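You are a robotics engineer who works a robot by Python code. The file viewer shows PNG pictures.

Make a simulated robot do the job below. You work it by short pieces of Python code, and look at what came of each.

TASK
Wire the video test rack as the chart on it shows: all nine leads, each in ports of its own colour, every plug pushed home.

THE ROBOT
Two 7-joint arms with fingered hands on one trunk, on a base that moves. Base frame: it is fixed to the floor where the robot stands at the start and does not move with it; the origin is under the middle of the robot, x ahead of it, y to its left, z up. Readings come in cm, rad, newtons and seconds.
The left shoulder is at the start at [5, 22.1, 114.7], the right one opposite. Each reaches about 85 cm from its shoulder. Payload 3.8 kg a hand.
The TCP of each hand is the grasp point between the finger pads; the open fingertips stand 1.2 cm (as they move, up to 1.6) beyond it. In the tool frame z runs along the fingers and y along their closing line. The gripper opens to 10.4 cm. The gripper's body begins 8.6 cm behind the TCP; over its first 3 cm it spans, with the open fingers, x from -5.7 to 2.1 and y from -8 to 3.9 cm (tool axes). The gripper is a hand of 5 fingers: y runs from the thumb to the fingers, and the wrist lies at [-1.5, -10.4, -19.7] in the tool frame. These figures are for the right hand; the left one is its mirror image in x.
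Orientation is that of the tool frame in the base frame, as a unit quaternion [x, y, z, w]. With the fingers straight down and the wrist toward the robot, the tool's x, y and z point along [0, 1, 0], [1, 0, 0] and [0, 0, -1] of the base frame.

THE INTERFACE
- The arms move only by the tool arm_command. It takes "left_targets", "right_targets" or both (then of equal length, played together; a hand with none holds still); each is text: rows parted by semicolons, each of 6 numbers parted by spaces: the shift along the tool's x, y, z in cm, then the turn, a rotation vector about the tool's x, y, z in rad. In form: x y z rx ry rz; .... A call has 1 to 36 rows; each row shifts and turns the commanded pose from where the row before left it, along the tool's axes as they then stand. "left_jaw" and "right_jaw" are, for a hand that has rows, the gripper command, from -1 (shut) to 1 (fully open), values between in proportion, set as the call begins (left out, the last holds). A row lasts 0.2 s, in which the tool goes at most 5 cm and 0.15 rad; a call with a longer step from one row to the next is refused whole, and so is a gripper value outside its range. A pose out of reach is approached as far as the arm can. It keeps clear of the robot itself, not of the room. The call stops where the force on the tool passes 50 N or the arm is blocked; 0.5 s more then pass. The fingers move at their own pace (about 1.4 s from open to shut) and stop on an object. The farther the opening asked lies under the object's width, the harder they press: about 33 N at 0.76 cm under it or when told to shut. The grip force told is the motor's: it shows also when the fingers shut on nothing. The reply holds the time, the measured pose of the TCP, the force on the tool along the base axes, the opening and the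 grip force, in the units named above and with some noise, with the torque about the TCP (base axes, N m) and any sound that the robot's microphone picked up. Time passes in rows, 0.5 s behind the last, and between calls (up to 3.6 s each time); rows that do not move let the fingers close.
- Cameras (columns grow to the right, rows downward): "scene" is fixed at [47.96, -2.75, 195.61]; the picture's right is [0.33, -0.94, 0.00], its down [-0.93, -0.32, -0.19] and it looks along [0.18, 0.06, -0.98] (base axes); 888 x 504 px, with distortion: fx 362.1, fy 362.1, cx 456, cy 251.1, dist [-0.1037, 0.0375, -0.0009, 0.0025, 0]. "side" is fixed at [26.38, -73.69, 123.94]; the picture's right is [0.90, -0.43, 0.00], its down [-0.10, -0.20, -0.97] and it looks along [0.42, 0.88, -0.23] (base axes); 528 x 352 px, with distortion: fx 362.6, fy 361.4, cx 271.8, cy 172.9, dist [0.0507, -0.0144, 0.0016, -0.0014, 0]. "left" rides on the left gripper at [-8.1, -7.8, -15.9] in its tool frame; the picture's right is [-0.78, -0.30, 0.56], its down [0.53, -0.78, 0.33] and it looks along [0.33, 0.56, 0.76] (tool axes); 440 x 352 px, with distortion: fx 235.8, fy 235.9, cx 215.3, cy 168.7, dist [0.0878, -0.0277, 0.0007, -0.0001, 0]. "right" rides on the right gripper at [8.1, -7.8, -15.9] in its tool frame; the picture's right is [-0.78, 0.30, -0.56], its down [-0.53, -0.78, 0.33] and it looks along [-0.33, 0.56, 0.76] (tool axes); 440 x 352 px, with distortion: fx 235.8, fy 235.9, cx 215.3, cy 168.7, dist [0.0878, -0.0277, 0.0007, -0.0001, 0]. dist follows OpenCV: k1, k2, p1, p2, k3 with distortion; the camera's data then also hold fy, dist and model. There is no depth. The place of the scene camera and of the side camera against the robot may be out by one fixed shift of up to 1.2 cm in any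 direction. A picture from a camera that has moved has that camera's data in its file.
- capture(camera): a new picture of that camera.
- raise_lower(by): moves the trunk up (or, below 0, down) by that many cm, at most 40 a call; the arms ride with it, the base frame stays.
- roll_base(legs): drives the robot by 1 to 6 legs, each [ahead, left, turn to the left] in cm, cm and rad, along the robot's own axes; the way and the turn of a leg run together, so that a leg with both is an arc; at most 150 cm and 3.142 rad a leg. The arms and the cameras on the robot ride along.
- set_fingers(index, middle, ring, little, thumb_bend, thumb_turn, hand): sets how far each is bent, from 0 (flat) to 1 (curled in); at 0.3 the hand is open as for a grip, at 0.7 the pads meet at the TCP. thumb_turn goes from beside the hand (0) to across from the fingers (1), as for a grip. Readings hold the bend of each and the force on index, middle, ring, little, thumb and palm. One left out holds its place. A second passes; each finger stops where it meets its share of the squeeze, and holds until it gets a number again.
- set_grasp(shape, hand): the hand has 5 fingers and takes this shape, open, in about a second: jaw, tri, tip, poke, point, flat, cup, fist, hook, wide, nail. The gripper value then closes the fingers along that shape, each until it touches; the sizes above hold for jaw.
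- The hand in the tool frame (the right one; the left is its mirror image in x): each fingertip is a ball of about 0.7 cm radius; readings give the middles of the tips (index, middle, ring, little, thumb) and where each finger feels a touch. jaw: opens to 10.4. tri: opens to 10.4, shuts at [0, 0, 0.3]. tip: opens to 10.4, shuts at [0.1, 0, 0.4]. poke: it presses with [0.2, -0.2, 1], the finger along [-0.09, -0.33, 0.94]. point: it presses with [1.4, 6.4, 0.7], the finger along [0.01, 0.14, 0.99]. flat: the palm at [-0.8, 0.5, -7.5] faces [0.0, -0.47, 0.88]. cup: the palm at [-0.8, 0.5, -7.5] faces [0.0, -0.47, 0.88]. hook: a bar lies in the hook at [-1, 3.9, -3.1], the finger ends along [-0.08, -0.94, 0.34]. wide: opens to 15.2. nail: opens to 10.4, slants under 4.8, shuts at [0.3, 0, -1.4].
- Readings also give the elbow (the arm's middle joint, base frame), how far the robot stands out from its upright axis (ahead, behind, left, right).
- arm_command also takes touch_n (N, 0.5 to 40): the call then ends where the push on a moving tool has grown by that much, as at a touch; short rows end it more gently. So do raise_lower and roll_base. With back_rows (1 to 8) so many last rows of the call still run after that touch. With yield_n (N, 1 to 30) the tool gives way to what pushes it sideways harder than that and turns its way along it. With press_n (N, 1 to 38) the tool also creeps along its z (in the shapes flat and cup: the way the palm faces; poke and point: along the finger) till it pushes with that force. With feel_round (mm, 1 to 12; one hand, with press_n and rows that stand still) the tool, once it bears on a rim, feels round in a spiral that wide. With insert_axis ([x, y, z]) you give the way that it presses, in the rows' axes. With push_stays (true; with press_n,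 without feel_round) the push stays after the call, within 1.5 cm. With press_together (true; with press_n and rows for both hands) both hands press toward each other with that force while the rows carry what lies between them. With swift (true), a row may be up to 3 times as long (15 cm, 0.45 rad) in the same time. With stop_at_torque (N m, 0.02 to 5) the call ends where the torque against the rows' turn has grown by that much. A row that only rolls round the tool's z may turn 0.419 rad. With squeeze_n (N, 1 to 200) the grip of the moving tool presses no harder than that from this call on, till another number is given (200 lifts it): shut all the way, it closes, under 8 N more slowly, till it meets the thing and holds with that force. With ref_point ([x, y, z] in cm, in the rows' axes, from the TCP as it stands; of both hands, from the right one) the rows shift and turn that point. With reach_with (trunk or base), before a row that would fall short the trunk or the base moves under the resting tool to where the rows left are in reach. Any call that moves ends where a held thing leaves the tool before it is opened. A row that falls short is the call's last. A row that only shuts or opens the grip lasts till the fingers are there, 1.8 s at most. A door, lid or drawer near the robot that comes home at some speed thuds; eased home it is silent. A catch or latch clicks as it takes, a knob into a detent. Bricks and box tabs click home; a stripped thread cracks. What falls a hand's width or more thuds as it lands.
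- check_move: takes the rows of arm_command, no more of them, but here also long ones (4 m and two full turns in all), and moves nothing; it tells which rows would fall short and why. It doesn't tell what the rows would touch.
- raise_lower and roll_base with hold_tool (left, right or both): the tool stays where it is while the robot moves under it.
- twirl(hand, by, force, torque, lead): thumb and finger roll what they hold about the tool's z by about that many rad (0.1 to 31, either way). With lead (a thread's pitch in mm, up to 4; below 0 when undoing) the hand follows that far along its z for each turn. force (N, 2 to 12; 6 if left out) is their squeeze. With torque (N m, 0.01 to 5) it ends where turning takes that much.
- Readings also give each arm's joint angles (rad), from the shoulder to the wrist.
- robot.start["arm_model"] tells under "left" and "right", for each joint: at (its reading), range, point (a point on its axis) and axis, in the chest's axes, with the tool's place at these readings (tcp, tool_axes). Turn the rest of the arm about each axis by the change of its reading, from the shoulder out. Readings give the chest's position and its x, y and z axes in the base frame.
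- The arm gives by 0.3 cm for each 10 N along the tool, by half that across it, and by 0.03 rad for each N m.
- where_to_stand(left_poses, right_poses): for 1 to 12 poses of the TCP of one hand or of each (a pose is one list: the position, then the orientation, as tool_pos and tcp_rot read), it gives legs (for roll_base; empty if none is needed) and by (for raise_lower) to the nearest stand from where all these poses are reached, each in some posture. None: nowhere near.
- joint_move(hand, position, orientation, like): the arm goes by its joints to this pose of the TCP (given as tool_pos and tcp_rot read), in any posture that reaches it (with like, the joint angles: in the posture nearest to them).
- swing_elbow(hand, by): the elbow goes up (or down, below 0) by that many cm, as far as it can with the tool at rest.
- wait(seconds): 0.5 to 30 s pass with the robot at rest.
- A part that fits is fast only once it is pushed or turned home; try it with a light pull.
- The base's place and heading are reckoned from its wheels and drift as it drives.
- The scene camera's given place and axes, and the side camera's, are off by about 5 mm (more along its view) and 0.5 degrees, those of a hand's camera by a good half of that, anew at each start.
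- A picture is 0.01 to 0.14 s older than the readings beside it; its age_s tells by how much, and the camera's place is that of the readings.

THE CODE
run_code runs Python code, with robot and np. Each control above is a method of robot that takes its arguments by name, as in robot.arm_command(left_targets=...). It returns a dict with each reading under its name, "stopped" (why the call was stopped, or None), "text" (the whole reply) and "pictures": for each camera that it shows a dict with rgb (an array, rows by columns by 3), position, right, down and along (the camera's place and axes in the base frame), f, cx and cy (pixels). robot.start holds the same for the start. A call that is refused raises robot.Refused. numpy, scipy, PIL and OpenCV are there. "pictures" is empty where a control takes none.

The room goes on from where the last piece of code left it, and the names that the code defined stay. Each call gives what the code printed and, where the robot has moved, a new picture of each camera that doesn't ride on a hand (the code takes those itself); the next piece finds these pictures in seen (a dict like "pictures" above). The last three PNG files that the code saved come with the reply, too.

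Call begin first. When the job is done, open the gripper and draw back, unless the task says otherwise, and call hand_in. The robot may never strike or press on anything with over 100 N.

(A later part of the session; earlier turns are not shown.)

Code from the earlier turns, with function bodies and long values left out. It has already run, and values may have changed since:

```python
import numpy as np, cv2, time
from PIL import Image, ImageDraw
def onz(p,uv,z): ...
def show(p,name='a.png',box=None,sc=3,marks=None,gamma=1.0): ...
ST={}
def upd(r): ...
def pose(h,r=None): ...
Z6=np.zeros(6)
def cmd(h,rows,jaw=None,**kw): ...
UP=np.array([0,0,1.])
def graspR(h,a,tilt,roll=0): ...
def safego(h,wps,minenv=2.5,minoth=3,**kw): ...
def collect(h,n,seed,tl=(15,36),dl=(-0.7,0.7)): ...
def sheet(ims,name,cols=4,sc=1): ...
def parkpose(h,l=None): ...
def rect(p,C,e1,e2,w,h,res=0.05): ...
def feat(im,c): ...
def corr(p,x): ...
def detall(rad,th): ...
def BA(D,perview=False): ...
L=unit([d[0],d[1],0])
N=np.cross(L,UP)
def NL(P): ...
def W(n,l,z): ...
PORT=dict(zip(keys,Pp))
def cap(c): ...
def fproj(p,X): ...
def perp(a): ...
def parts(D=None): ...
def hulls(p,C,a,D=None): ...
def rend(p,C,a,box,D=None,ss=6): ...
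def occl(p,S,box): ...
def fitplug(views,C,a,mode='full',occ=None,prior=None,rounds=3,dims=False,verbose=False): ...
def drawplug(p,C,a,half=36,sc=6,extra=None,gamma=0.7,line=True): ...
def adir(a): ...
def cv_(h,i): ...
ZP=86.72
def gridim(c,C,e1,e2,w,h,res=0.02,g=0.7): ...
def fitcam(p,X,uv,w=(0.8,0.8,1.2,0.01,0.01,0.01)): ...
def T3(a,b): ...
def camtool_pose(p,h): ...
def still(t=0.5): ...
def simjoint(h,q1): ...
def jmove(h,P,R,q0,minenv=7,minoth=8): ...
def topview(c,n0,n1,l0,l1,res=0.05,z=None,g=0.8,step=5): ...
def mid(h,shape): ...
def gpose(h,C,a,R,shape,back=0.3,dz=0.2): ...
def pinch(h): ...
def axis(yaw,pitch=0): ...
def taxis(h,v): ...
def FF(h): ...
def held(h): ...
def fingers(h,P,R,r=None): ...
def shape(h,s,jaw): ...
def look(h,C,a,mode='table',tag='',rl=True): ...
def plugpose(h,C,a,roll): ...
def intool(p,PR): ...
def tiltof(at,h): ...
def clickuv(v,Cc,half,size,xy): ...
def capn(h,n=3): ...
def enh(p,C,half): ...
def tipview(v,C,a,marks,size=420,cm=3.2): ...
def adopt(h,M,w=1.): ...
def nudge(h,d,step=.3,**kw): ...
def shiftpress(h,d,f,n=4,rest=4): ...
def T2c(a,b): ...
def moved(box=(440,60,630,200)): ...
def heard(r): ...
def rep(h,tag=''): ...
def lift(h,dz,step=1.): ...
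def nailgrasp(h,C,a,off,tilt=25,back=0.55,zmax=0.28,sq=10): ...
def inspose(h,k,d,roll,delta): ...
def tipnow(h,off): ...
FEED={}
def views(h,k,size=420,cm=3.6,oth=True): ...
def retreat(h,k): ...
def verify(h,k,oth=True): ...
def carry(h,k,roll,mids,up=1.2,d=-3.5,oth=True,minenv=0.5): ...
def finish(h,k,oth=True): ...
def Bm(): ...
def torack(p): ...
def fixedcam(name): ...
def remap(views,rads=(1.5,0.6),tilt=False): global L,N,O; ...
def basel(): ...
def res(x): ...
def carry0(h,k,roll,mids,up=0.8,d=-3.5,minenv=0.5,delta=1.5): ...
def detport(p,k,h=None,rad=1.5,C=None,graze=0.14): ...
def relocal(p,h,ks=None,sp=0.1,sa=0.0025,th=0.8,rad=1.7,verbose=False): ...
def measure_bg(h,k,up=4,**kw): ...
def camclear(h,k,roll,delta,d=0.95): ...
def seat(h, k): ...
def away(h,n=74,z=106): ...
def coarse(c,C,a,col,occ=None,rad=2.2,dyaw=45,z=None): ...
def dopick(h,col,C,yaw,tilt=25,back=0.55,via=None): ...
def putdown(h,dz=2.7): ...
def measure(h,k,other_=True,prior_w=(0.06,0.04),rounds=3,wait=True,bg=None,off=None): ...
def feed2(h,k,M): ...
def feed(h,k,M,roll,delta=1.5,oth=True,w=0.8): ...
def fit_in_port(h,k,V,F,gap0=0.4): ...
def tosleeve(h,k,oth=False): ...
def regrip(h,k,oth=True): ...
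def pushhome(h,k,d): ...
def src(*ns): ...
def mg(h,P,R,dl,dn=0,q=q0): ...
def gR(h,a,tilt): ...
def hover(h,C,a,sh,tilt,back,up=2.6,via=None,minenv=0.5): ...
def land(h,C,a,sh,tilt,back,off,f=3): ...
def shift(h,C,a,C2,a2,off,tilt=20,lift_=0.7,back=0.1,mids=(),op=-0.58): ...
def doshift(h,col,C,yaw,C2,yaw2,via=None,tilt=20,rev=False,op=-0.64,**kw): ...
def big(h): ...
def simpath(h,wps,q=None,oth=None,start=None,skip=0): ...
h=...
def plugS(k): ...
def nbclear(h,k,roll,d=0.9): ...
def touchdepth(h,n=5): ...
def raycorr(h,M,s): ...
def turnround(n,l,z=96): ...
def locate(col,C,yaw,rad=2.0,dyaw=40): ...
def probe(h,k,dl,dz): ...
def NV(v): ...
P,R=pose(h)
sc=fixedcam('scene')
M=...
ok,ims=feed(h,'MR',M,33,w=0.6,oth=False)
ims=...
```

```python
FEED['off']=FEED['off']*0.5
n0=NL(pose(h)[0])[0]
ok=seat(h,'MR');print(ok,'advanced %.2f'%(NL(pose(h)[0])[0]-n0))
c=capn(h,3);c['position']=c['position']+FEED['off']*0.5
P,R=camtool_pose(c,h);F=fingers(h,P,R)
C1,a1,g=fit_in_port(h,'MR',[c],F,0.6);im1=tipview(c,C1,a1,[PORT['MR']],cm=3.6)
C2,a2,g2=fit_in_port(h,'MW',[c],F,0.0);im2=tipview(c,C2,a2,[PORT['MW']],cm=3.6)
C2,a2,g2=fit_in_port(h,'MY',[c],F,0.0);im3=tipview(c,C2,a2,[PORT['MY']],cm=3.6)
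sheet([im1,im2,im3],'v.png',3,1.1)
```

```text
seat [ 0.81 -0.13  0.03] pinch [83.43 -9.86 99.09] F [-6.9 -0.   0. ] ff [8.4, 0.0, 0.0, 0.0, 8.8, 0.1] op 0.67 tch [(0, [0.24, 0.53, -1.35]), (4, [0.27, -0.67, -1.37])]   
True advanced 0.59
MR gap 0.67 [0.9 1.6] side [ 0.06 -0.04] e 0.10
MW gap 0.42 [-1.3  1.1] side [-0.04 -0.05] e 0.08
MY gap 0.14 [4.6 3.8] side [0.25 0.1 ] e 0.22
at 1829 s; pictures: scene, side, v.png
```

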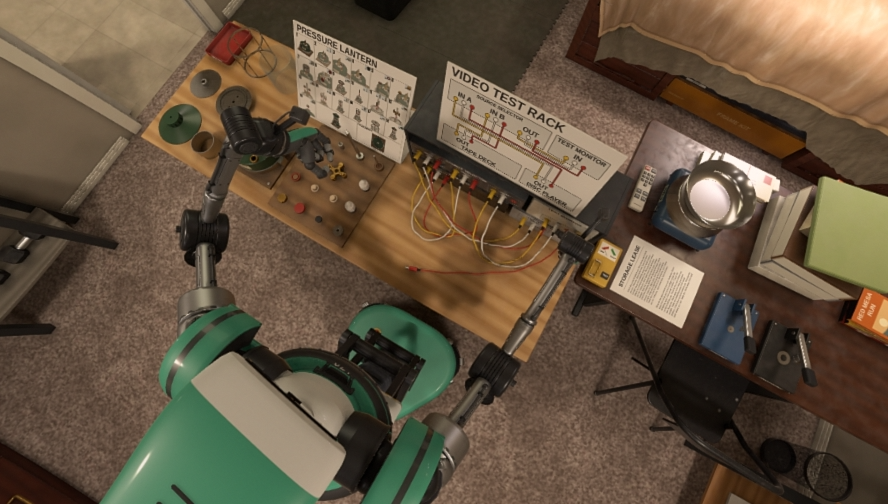

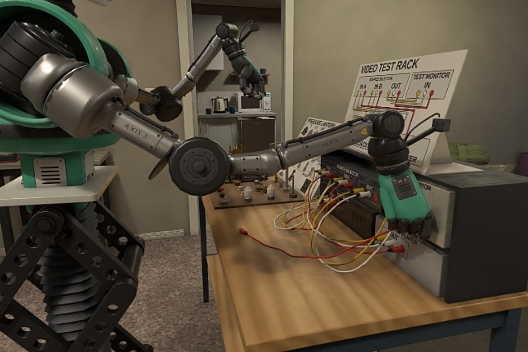

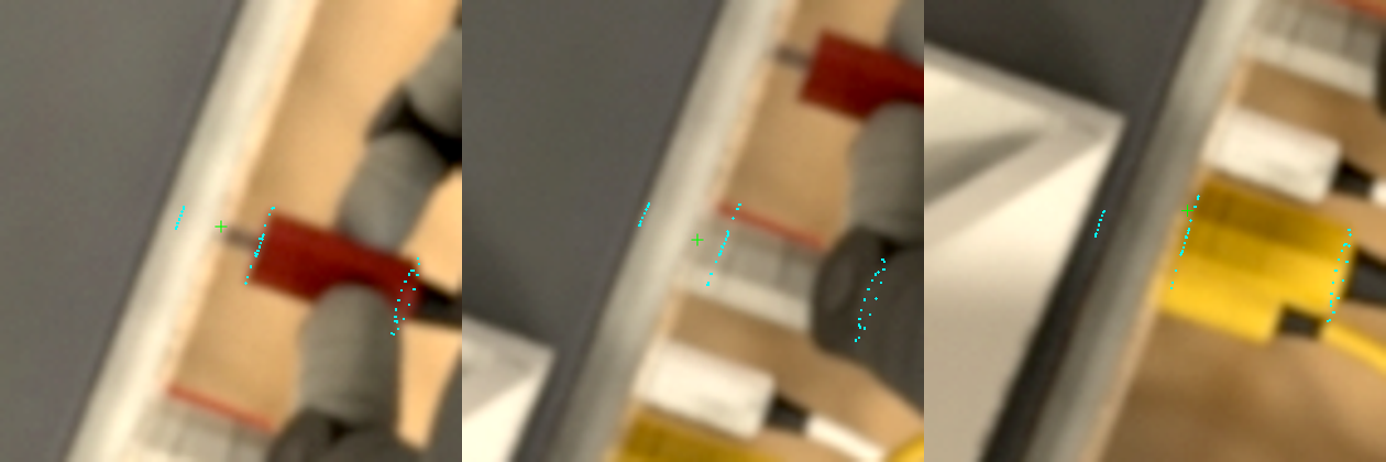

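```python
ims=finish(h,'MR',oth=False)
sheet(ims+[big(h)],'v.png',4,1)
```

```text
MR gap 0.64 [-0.6  1.4] side [ 0.08 -0.03] e 0.09
ports 0 to sleeve [ 0.09  0.35 -0.11] along u -0.28
shut pinch [82.09 -9.52 98.94] F [-0.8 -0.4  0.1] ff [3.8, 0.1, 0.1, 0.0, 2.5, 0.0] op 0.44 tch [(0, [0.67, 0.28, -1.29]), (4, [0.28, -0.53, -1.59])]   
touch beyond the tips 0.09
press14 pinch [82.53 -9.81 98.95] F [-8.7 -1.1  0.1] ff [13.3, 0.0, 0.0, 0.1, 7.0, 0.1] op 0.45 tch [(0, [0.69, 0.51, -1.47]), (4, [0.34, -0.51, -1.54])]   
press19 pinch [82.85 -9.7  99.03] F [-12.   -1.   -0.1] ff [14.8, 0.1, 0.1, 0.0, 8.8, 0.1] op 0.48 tch [(0, [0.7, 0.52, -1.35]), (4, [0.43, -0.62, -1.52])]   HEARD snap
SNAP
right at [ 78.25 -23.   100.34] err [0.68 0.08 0.07] ang 0.013 F [0.1, 0.6, 0.5] q [ 0.82  0.26 -0.05  1.19  0.14 -1.7   1.72]
MR gap -0.03 [-0.5  1.4] side [ 0.15 -0.01] e 0.10
at 1845 s; pictures: scene, side, v.png
```

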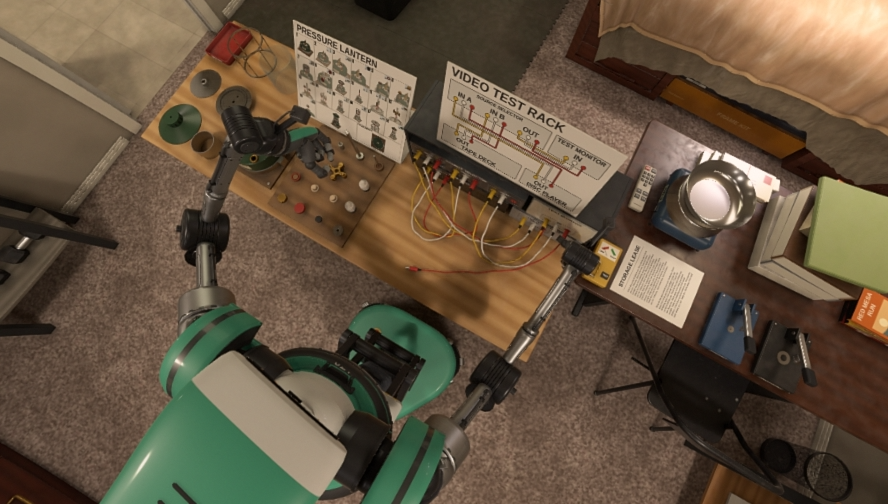

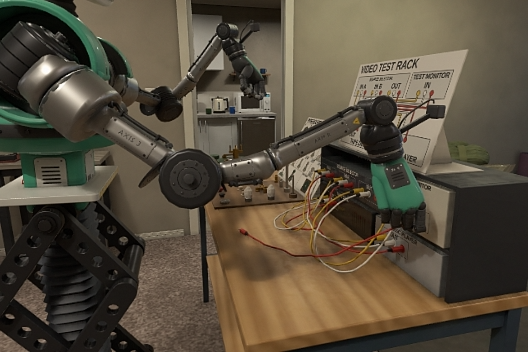

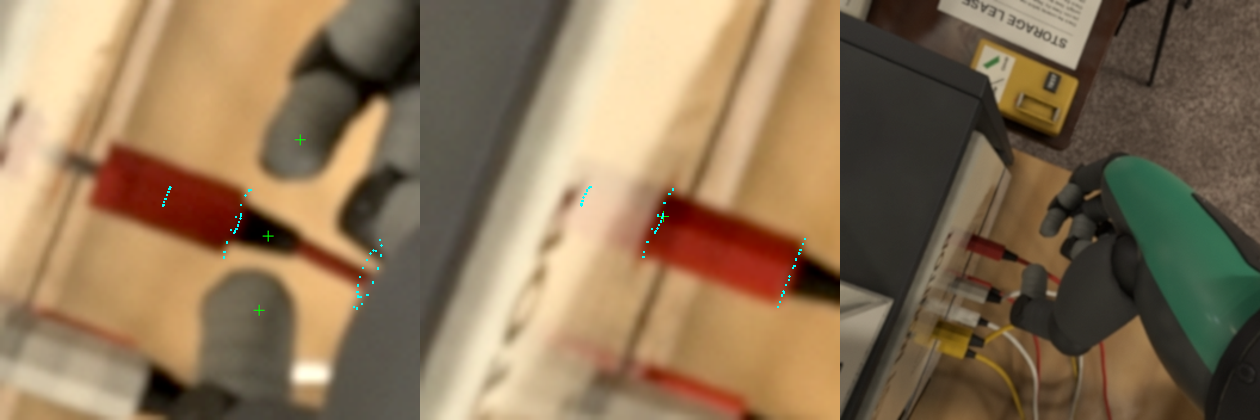

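```python
P,R=pose(h)
r=safego(h,[(P-N*3+UP*2.5-L*1,R),(W(68,-13,106),graspR(h,axis(45),20,12))],quiet=True,minenv=0.3)
sc=fixedcam('scene');print(NL(onz(sc,(412,268),ZP)))
p=NL(onz(sc,(412,268),ZP))
Cq,yq,s_=locate('R',p[:2],100)
topview(sc,45,92,-22,48,0.06).save('top.png')
```

```text
[55.97 24.81 86.72]
scene [56.09 24.27 86.72] 110.0 0.79
at 1848 s; pictures: scene, side, top.png
```

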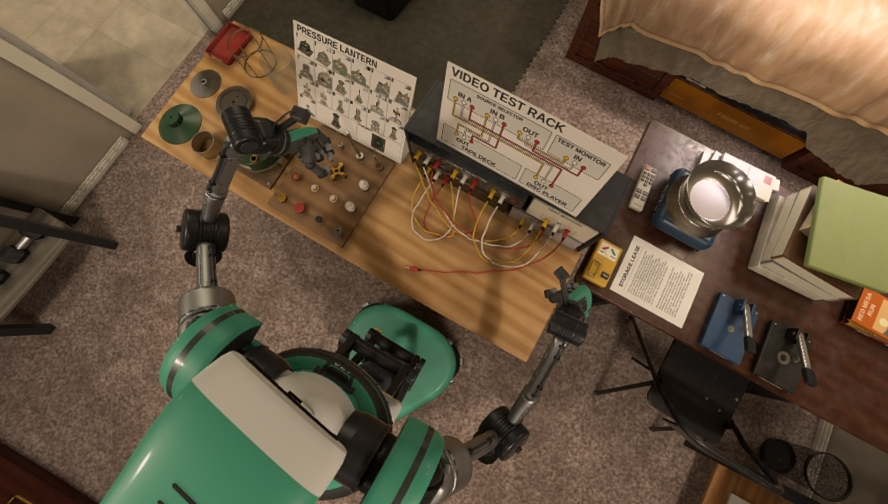

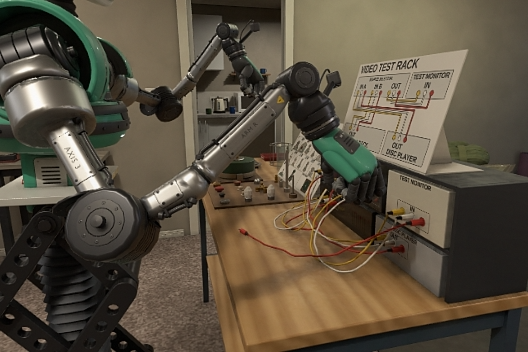

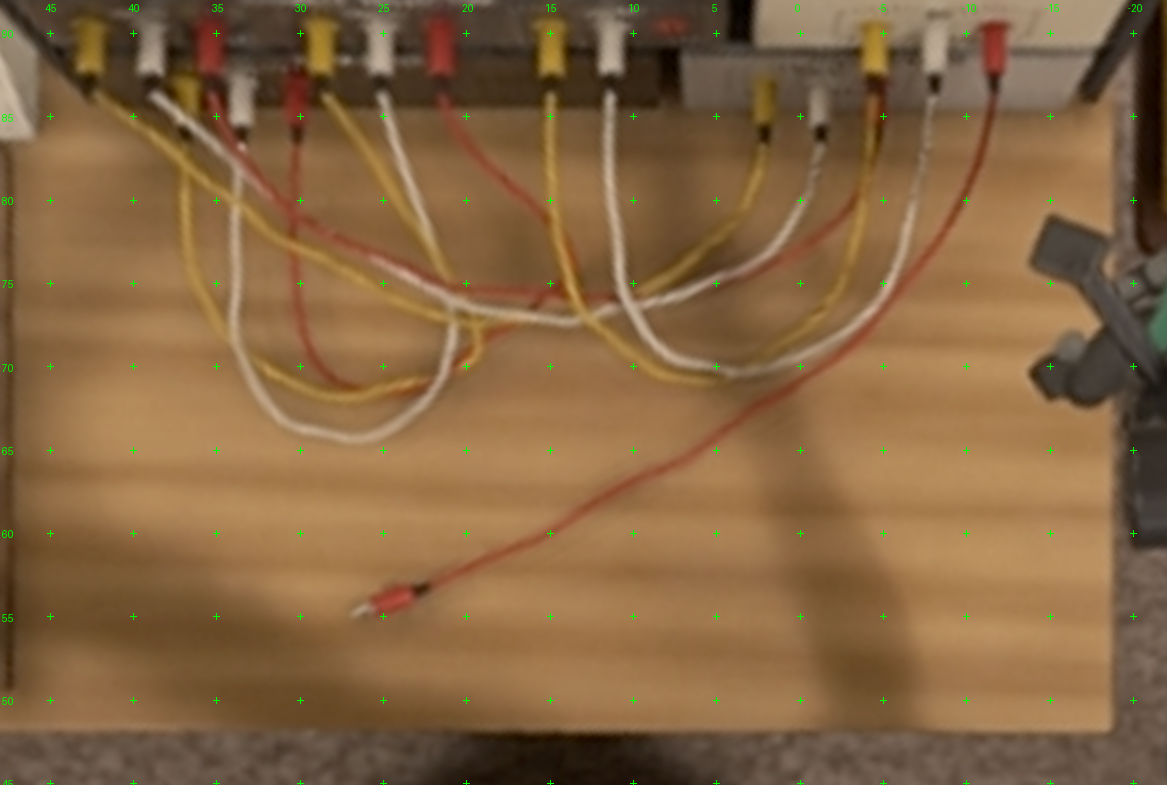

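```python
print(NL(ST['right_elbow']))
r=upd(robot.swing_elbow(hand='right',by=12));print(r['stopped'],NL(ST['right_elbow']),ST['right_joint angles'])
r=safego(h,[(W(60,10,104),graspR(h,axis(85),20,5))],quiet=True,minenv=2)
ok,ims=dopick(h,'R',(56.1,24.3),110,tilt=22,back=0.5,via=(W(56,23,96),graspR(h,axis(108),22,0)))
print(ok)
if ok:
    ok=carry0(h,'OR',33,[(58,21,97,95,8),(63,16,103,60,18),(70,10,104,22,30)],d=-5,up=0.8)
    if ok: M=measure(h,'OR',other_=False);ims+=M['ims'];touchdepth(h)
sheet(ims+[big(h)],'v.png',4,1)
```

```text
[ 31.17 -17.28 106.64]
None [ 28.53 -27.5  118.71] [0.564, 1.15, -0.438, 1.934, 0.911, -1.421, 1.447]
hover ports 0 score 1.04 plug [56.1  24.24 86.72] yaw 110 e 0.08 moved 0.1
landed pinch [56.23 23.88 86.81] F [-0.3 -0.4  2.1] ff [0.8, 0.1, 0.0, 0.1, 3.7, 0.0] op 2.13 tch [(0, [-0.28, 2.07, -0.77]), (4, [-0.25, -2.0, -0.8])]   
held ports 0 cam-read [ 0.1  -0.02  0.12] plug [56.05 24.11 86.72] [113.27   0.  ] e 0.092
in hand [ 0.72 -0.24 -1.07] [19.9 -2.8] pinch [ 0.43 -0.05 -1.48]
lifted pinch [56.29 23.99 89.3 ] F [-0.   0.1 -0.2] ff [8.2, 0.1, 0.1, 0.1, 8.4, 0.0] op 0.69 tch [(0, [0.36, 0.47, -1.29]), (4, [0.38, -0.71, -1.4])]   
True
carried pinch [ 77.69   7.47 100.25] F [ 0.7 -0.3  0.1] ff [8.1, 0.1, 0.0, 0.1, 8.3, 0.1] op 0.69 tch [(0, [0.35, 0.45, -1.32]), (4, [0.45, -0.78, -1.37])]   
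ports 1 0 cam-read [-0.06 -0.07  0.01] tip pred [-5.08  0.09  1.02] [-0.7  1.2] fit [-5.09  0.15  1.03] [-0.1  1.3] e 0.07 in hand [ 0.7  -0.26 -1.06] [20.2 -3.4]
touch [ 0.38 -0.09 -1.36] tips [ 0.43 -0.05 -1.48] axis by touch lies -0.06 deeper than by sight
at 1874 s; pictures: scene, side, v.png
```

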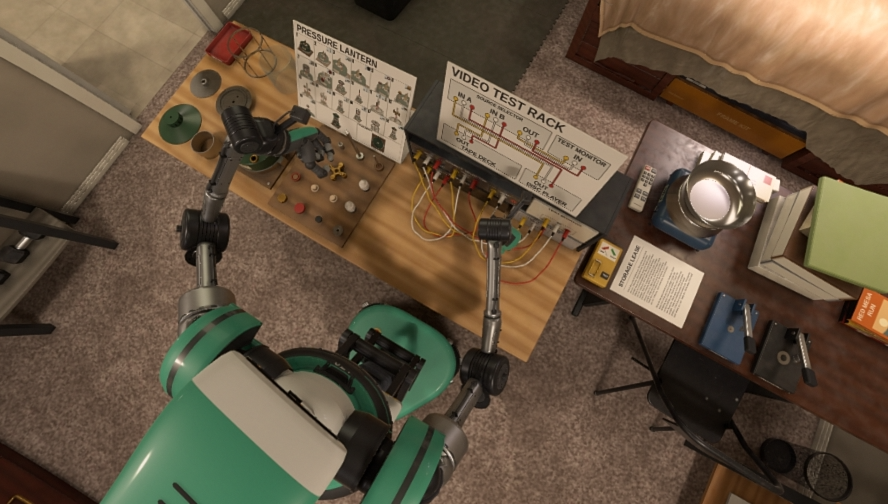

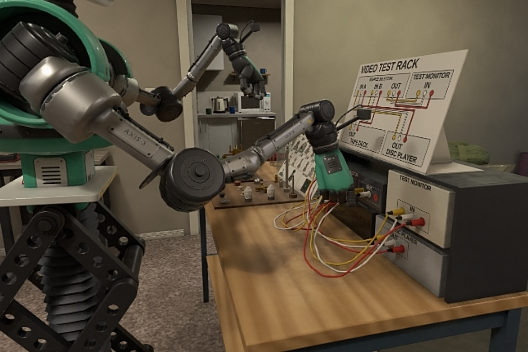

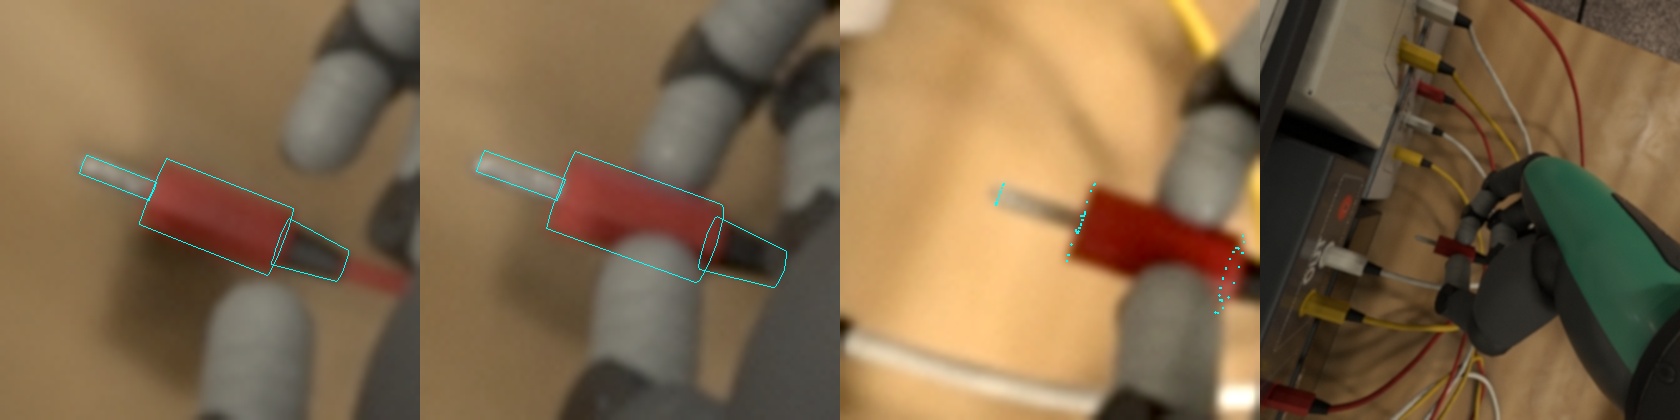

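```python
ok,ims=feed(h,'OR',M,33,w=0.6,oth=False)
print(ok)
if ok: ims+=finish(h,'OR',oth=False)
sheet(ims+[big(h)],'v.png',4,1)
```

```text
delta 1.5 1.6
ports 1 0 cam-read [-0.25 -0.04  0.21] tip pred [-2.01 -0.08  0.04] [-0.8  1. ] fit [-2.01 -0.05  0.05] [-0.1  1.2] e 0.06 in hand [ 0.71 -0.25 -1.07] [20.4 -3.9]
fed [ 0.28 -0.04  0.03] pinch [83.25  7.27 99.08] F [-1.4  0.4 -0.9] ff [8.4, 0.1, 0.0, 0.1, 7.9, 0.0] op 0.68 tch [(0, [0.41, 0.53, -1.22]), (4, [0.3, -0.69, -1.33])]  STOP stopped in row 18 (right hand): the force on the tool changed by as much as 
seat [0.85 0.01 0.2 ] pinch [83.76  7.4  99.25] F [-6.8 -1.1 -0.7] ff [9.5, 0.1, 0.0, 0.0, 8.4, 0.1] op 0.68 tch [(0, [0.42, 0.5, -1.24]), (4, [0.21, -0.71, -1.44])]   
True
OR gap 0.76 [-0.6  1.4] side [ 0.15 -0.02] e 0.08
ports 0 to sleeve [ 0.01  0.18 -0.09] along u -0.17
shut pinch [82.15  7.48 98.93] F [-0.8 -0.6  0.1] ff [6.1, 0.0, 0.0, 0.1, 4.1, 0.1] op 0.2 tch [(0, [0.58, 0.25, -1.26]), (4, [0.27, -0.5, -1.52])]   
touch beyond the tips -0.07
press14 pinch [82.8   7.56 99.05] F [-7.8 -1.1 -0.1] ff [17.3, 0.1, 0.0, 0.0, 7.8, 0.0] op 0.25 tch [(0, [0.95, 0.34, -1.24]), (4, [0.44, -0.5, -1.48])]   HEARD snap
press19 pinch [82.75  7.55 99.  ] F [-14.5  -2.4  -0.1] ff [23.5, 0.1, 0.0, 0.0, 8.9, 0.1] op 0.25 tch [(0, [0.86, 0.26, -1.18]), (4, [0.42, -0.45, -1.63])]   
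SNAP
right at [ 80.59  -5.94 100.49] err [0.63 0.14 0.46] ang 0.010 F [0.2, -0.4, 0.0] q [ 0.95  0.26 -0.63  1.22  0.46 -1.72  2.28]
OR gap -0.06 [0.8 1.7] side [ 0.09 -0.02] e 0.11
at 1903 s; pictures: scene, side, v.png
```

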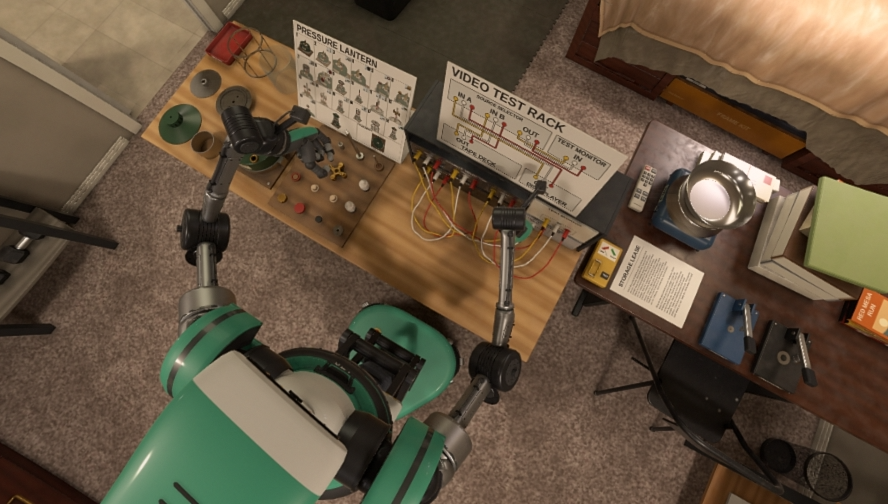

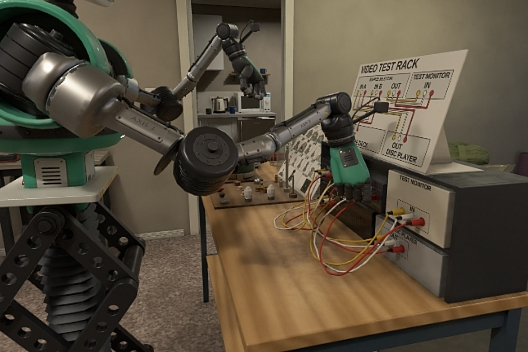

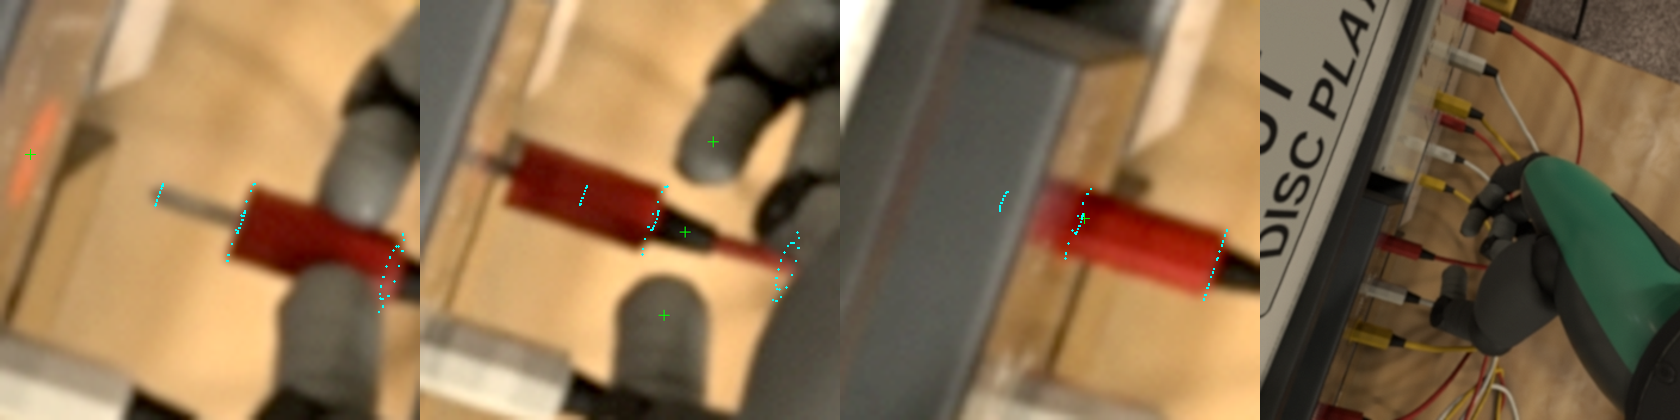

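```python
P,R=pose(h)
Rv=graspR(h,axis(0),22,28)
r=safego(h,[(P-N*2+UP*2.5,R),(W(78.5,5,106.5),Rv)],quiet=True,minenv=0.3)
VW={}
for l in(-9,-3,7,19,27):
    r=safego(h,[(W(78.5,l,106.5),Rv if l<20 else graspR(h,axis(15),22,28))],quiet=True,minenv=1.2)
    if r is None: break
    still();VW[l]=capn(h,4);print(l,NL(VW[l]['position']))
def strip(c,k,w=6.0):
    im=rect(c,PORT[k]-N*2.0,-L,-N,w,3.2,0.022)
    im=Image.fromarray((255*(np.clip(im/ max(120,np.percentile(im,99)),0,1))**0.8).astype(np.uint8));d=ImageDraw.Draw(im)
    for dn in(0,-2.42):
        y=(3.2-(2.0+dn))/0.022
        for x in range(0,im.size[0],16): d.line([x,y,x+4,y],fill=(0,255,255))
    d.text((4,4),k[0],fill=(0,255,0));return im
ims=[]
for l,k in((27,'AW'),(19,'BW'),(7,'OW'),(-9,'MW'),(27,'TW'),(-3,'DW')):
    if l in VW: ims.append(strip(VW[l],k))
sheet(ims,'v.png',3,1)
sheet([VW[l]['rgb'] for l in sorted(VW,reverse=True)],'v2.png',3,1.2)
```

```text
-9 [ 79.84 -10.66 126.08]
-3 [ 79.98  -4.85 126.18]
7 [ 79.9    5.43 126.14]
19 [ 79.86  17.54 126.27]
27 [ 80.15  25.71 126.19]
at 1916 s; pictures: scene, side, v.png, v2.png
```

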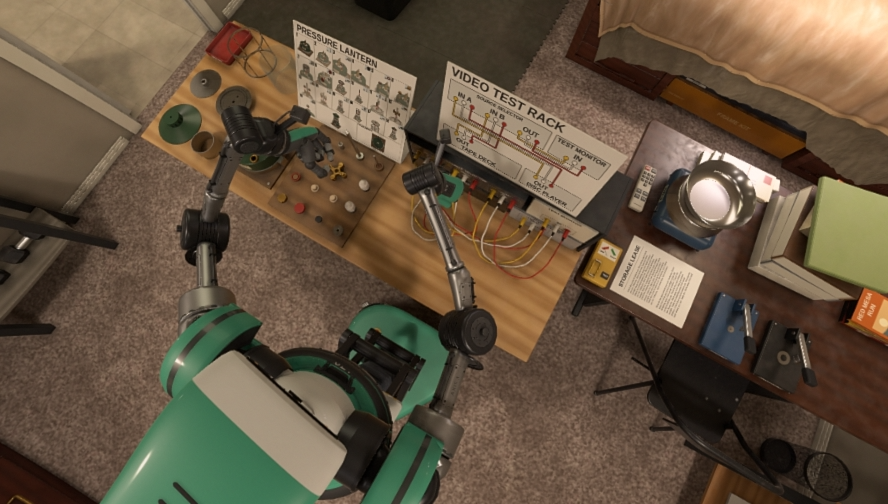

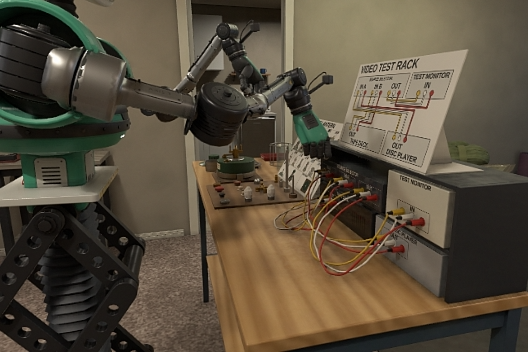

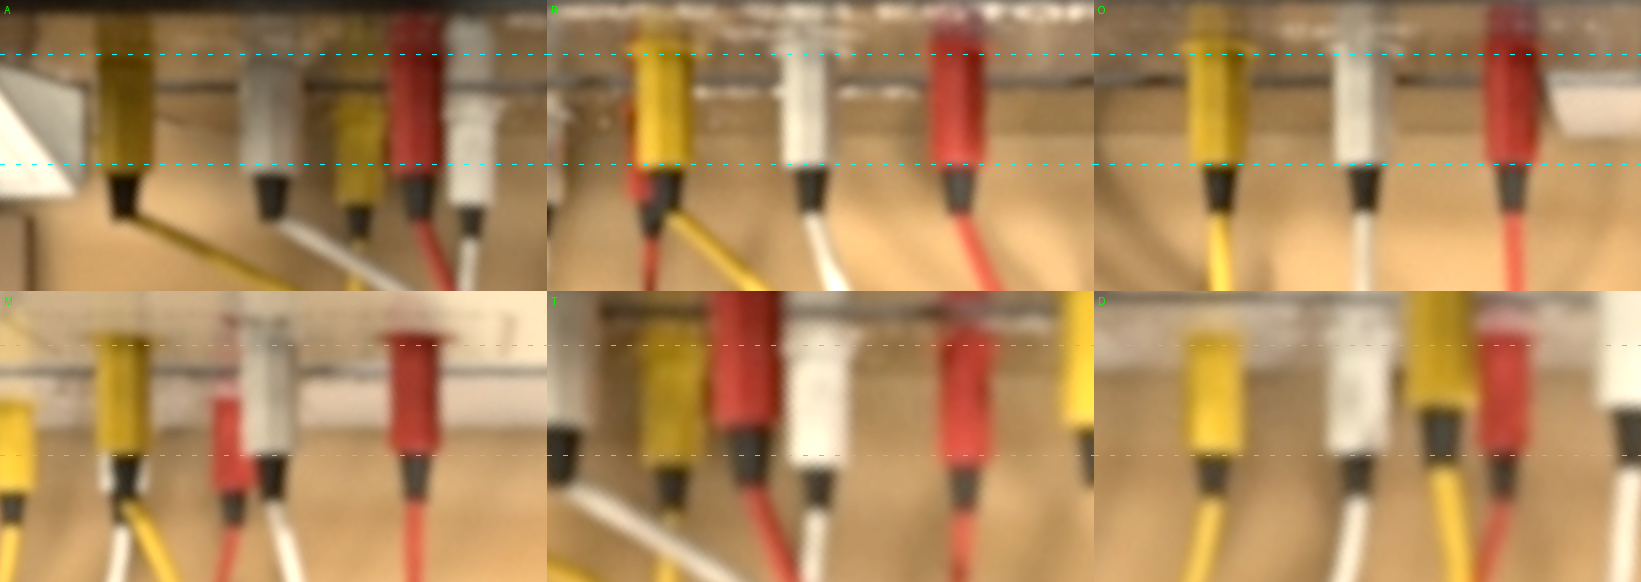

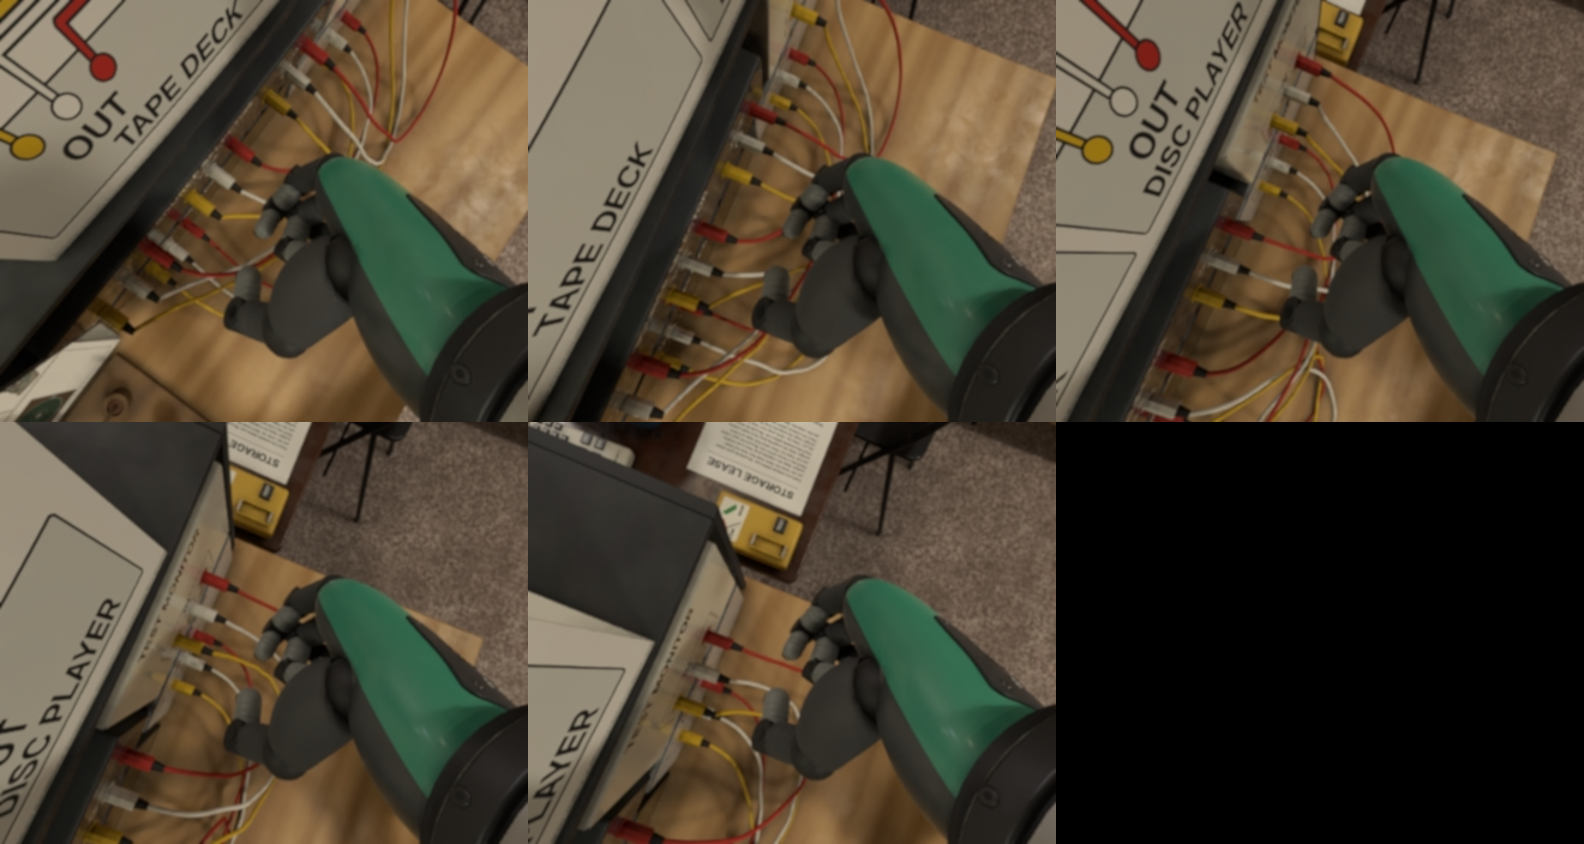

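```python
strip(VW[27],'BY',17.0).save('v.png')
r=safego(h,[(W(72,20,109),graspR(h,axis(20),22,22)),(W(62,-8,114),graspR(h,axis(45),25,25))],quiet=True,minenv=1.2)
still()
sc=fixedcam('scene');sd=fixedcam('side')
s0=robot.start['pictures']['scene'];d0=robot.start['pictures']['side']
a=show(s0,None,(130,0,720,370),1.5);b=show(sc,None,(130,0,720,370),1.5)
sheet([a,b],'v2.png',2,1)
cl=capn('left',3);cr=capn('right',3)
sheet([show(sc,None,(430,55,635,225),4).resize((820,680)),show(sd,None,(335,40,480,170),5).resize((820,680))],'v3.png',2,1)
print(moved())
```

```text
((0.020925603208155508, 0.03586429048007744), 0.9060489342168525)
at 1920 s; pictures: scene, side, v.png, v2.png, v3.png
```

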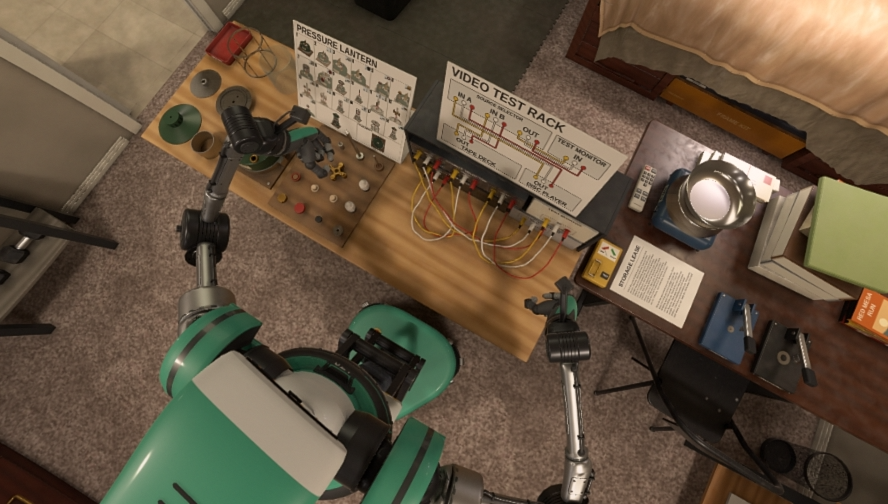

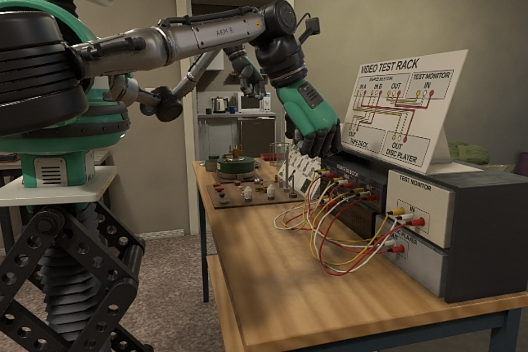

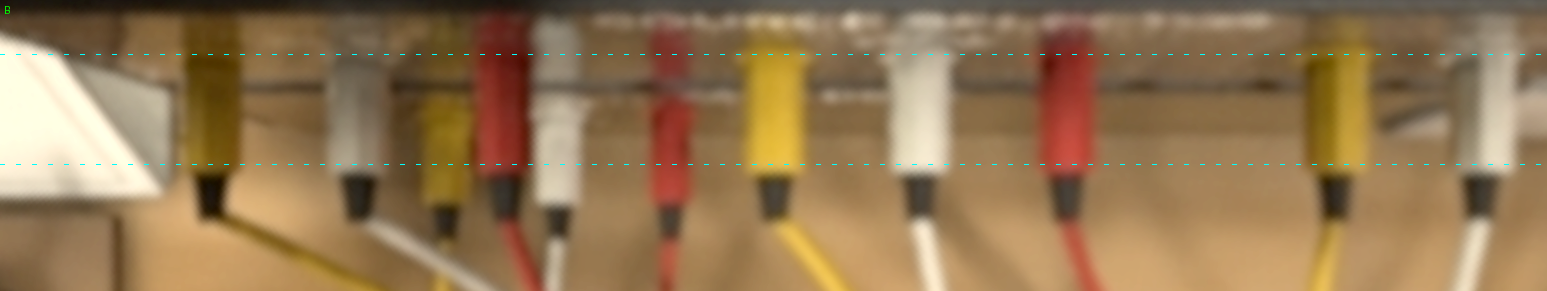

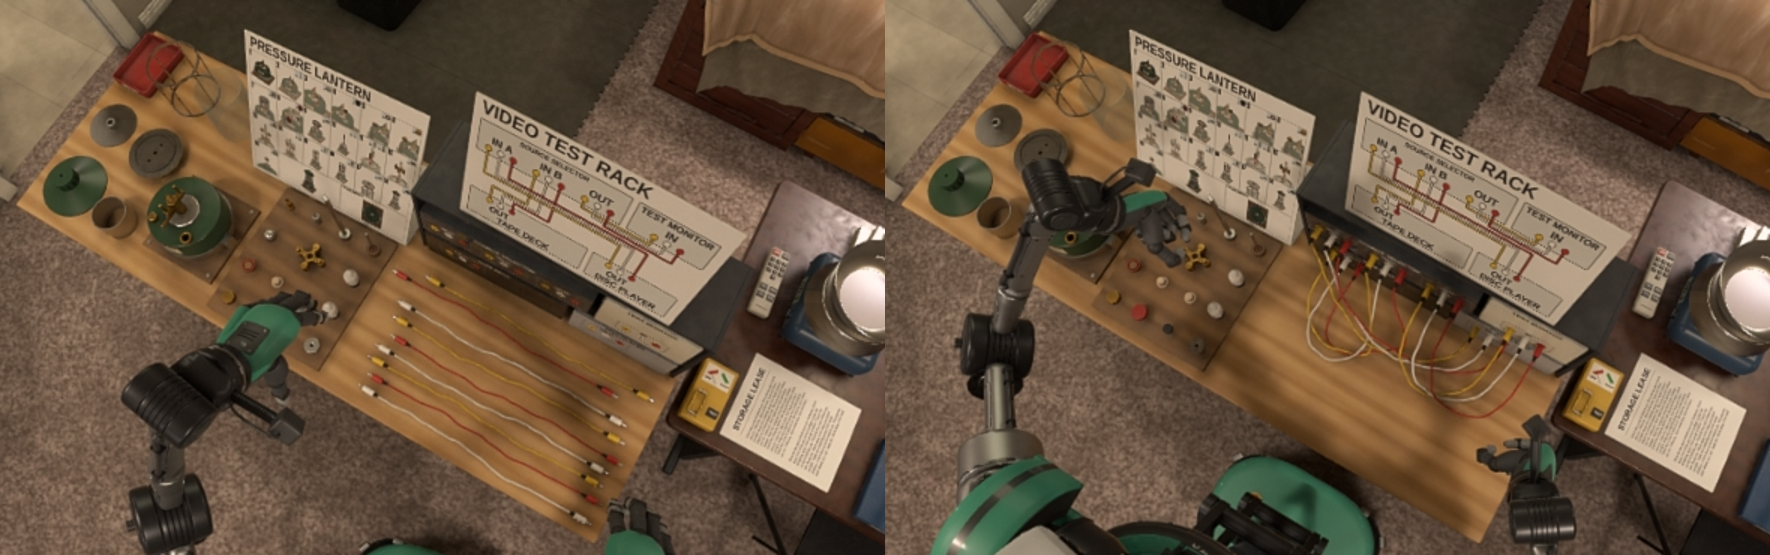

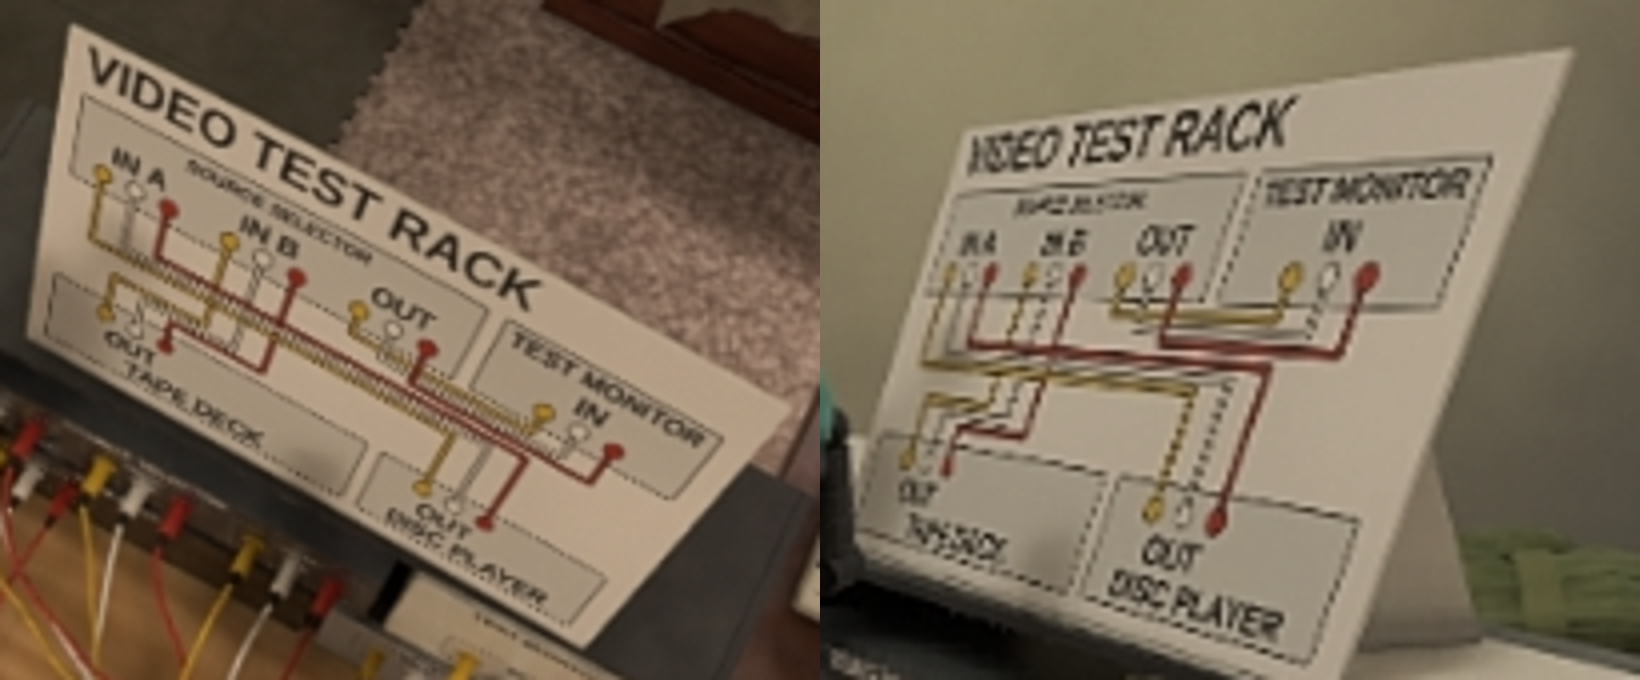

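```python
for hh in('left','right'):
    upd(robot.set_grasp(shape='jaw',hand=hh));cmd(hh,[Z6]*4,jaw=1,squeeze_n=200)
r=upd(robot.roll_base(legs=[[-15,0,0]]));print(r['stopped'],basel(),NL(pose('left')[0]),NL(pose('right')[0]))
r=upd(robot.wait(seconds=3));print(heard(r))
sc=fixedcam('scene');topview(sc,55,94,-22,48,0.06).save('top.png')
a=sc['rgb'].astype(float);b=s0['rgb'].astype(float)
Image.fromarray(np.clip(np.abs(a-b)*3,0,255).astype(np.uint8)).save('v.png')
```

```text
None [ 3.17 20.38  0.  ] [ 49.04  46.36 121.85] [ 47.48  -7.78 113.76]
at 1929 s; pictures: scene, side, top.png, v.png
```

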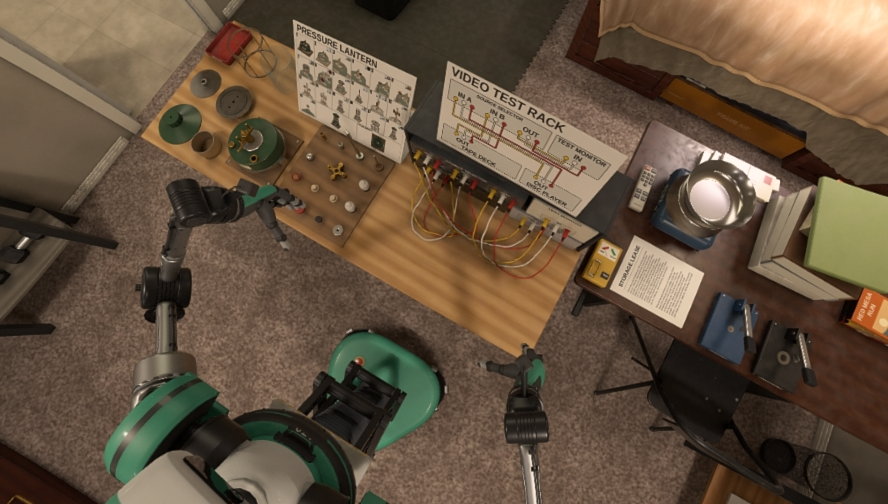

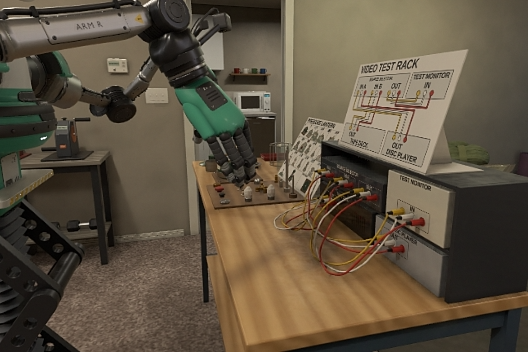

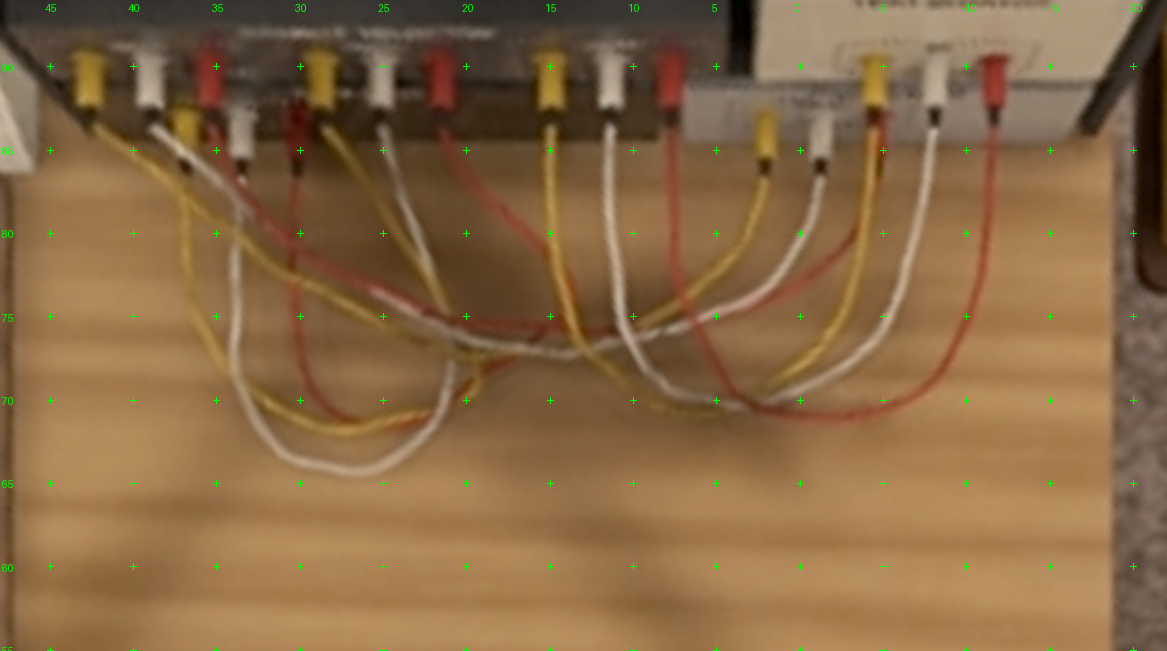

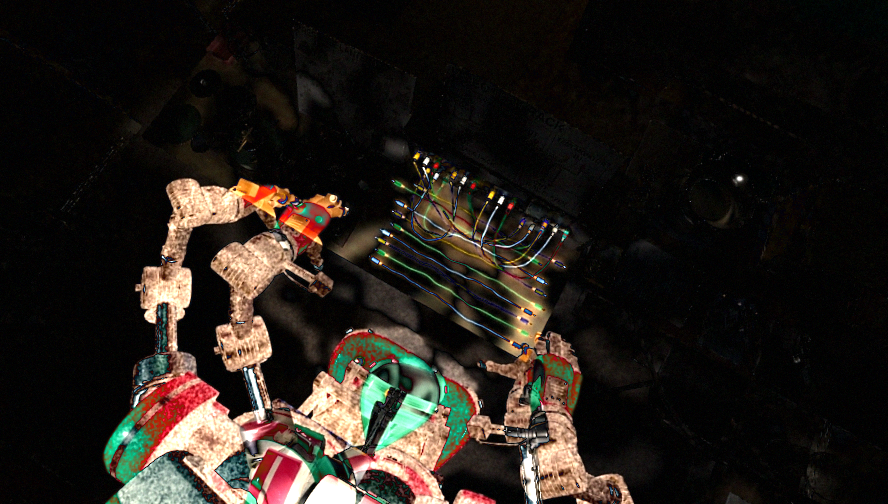

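Request:
hand_in()

```text
Handed in.
```

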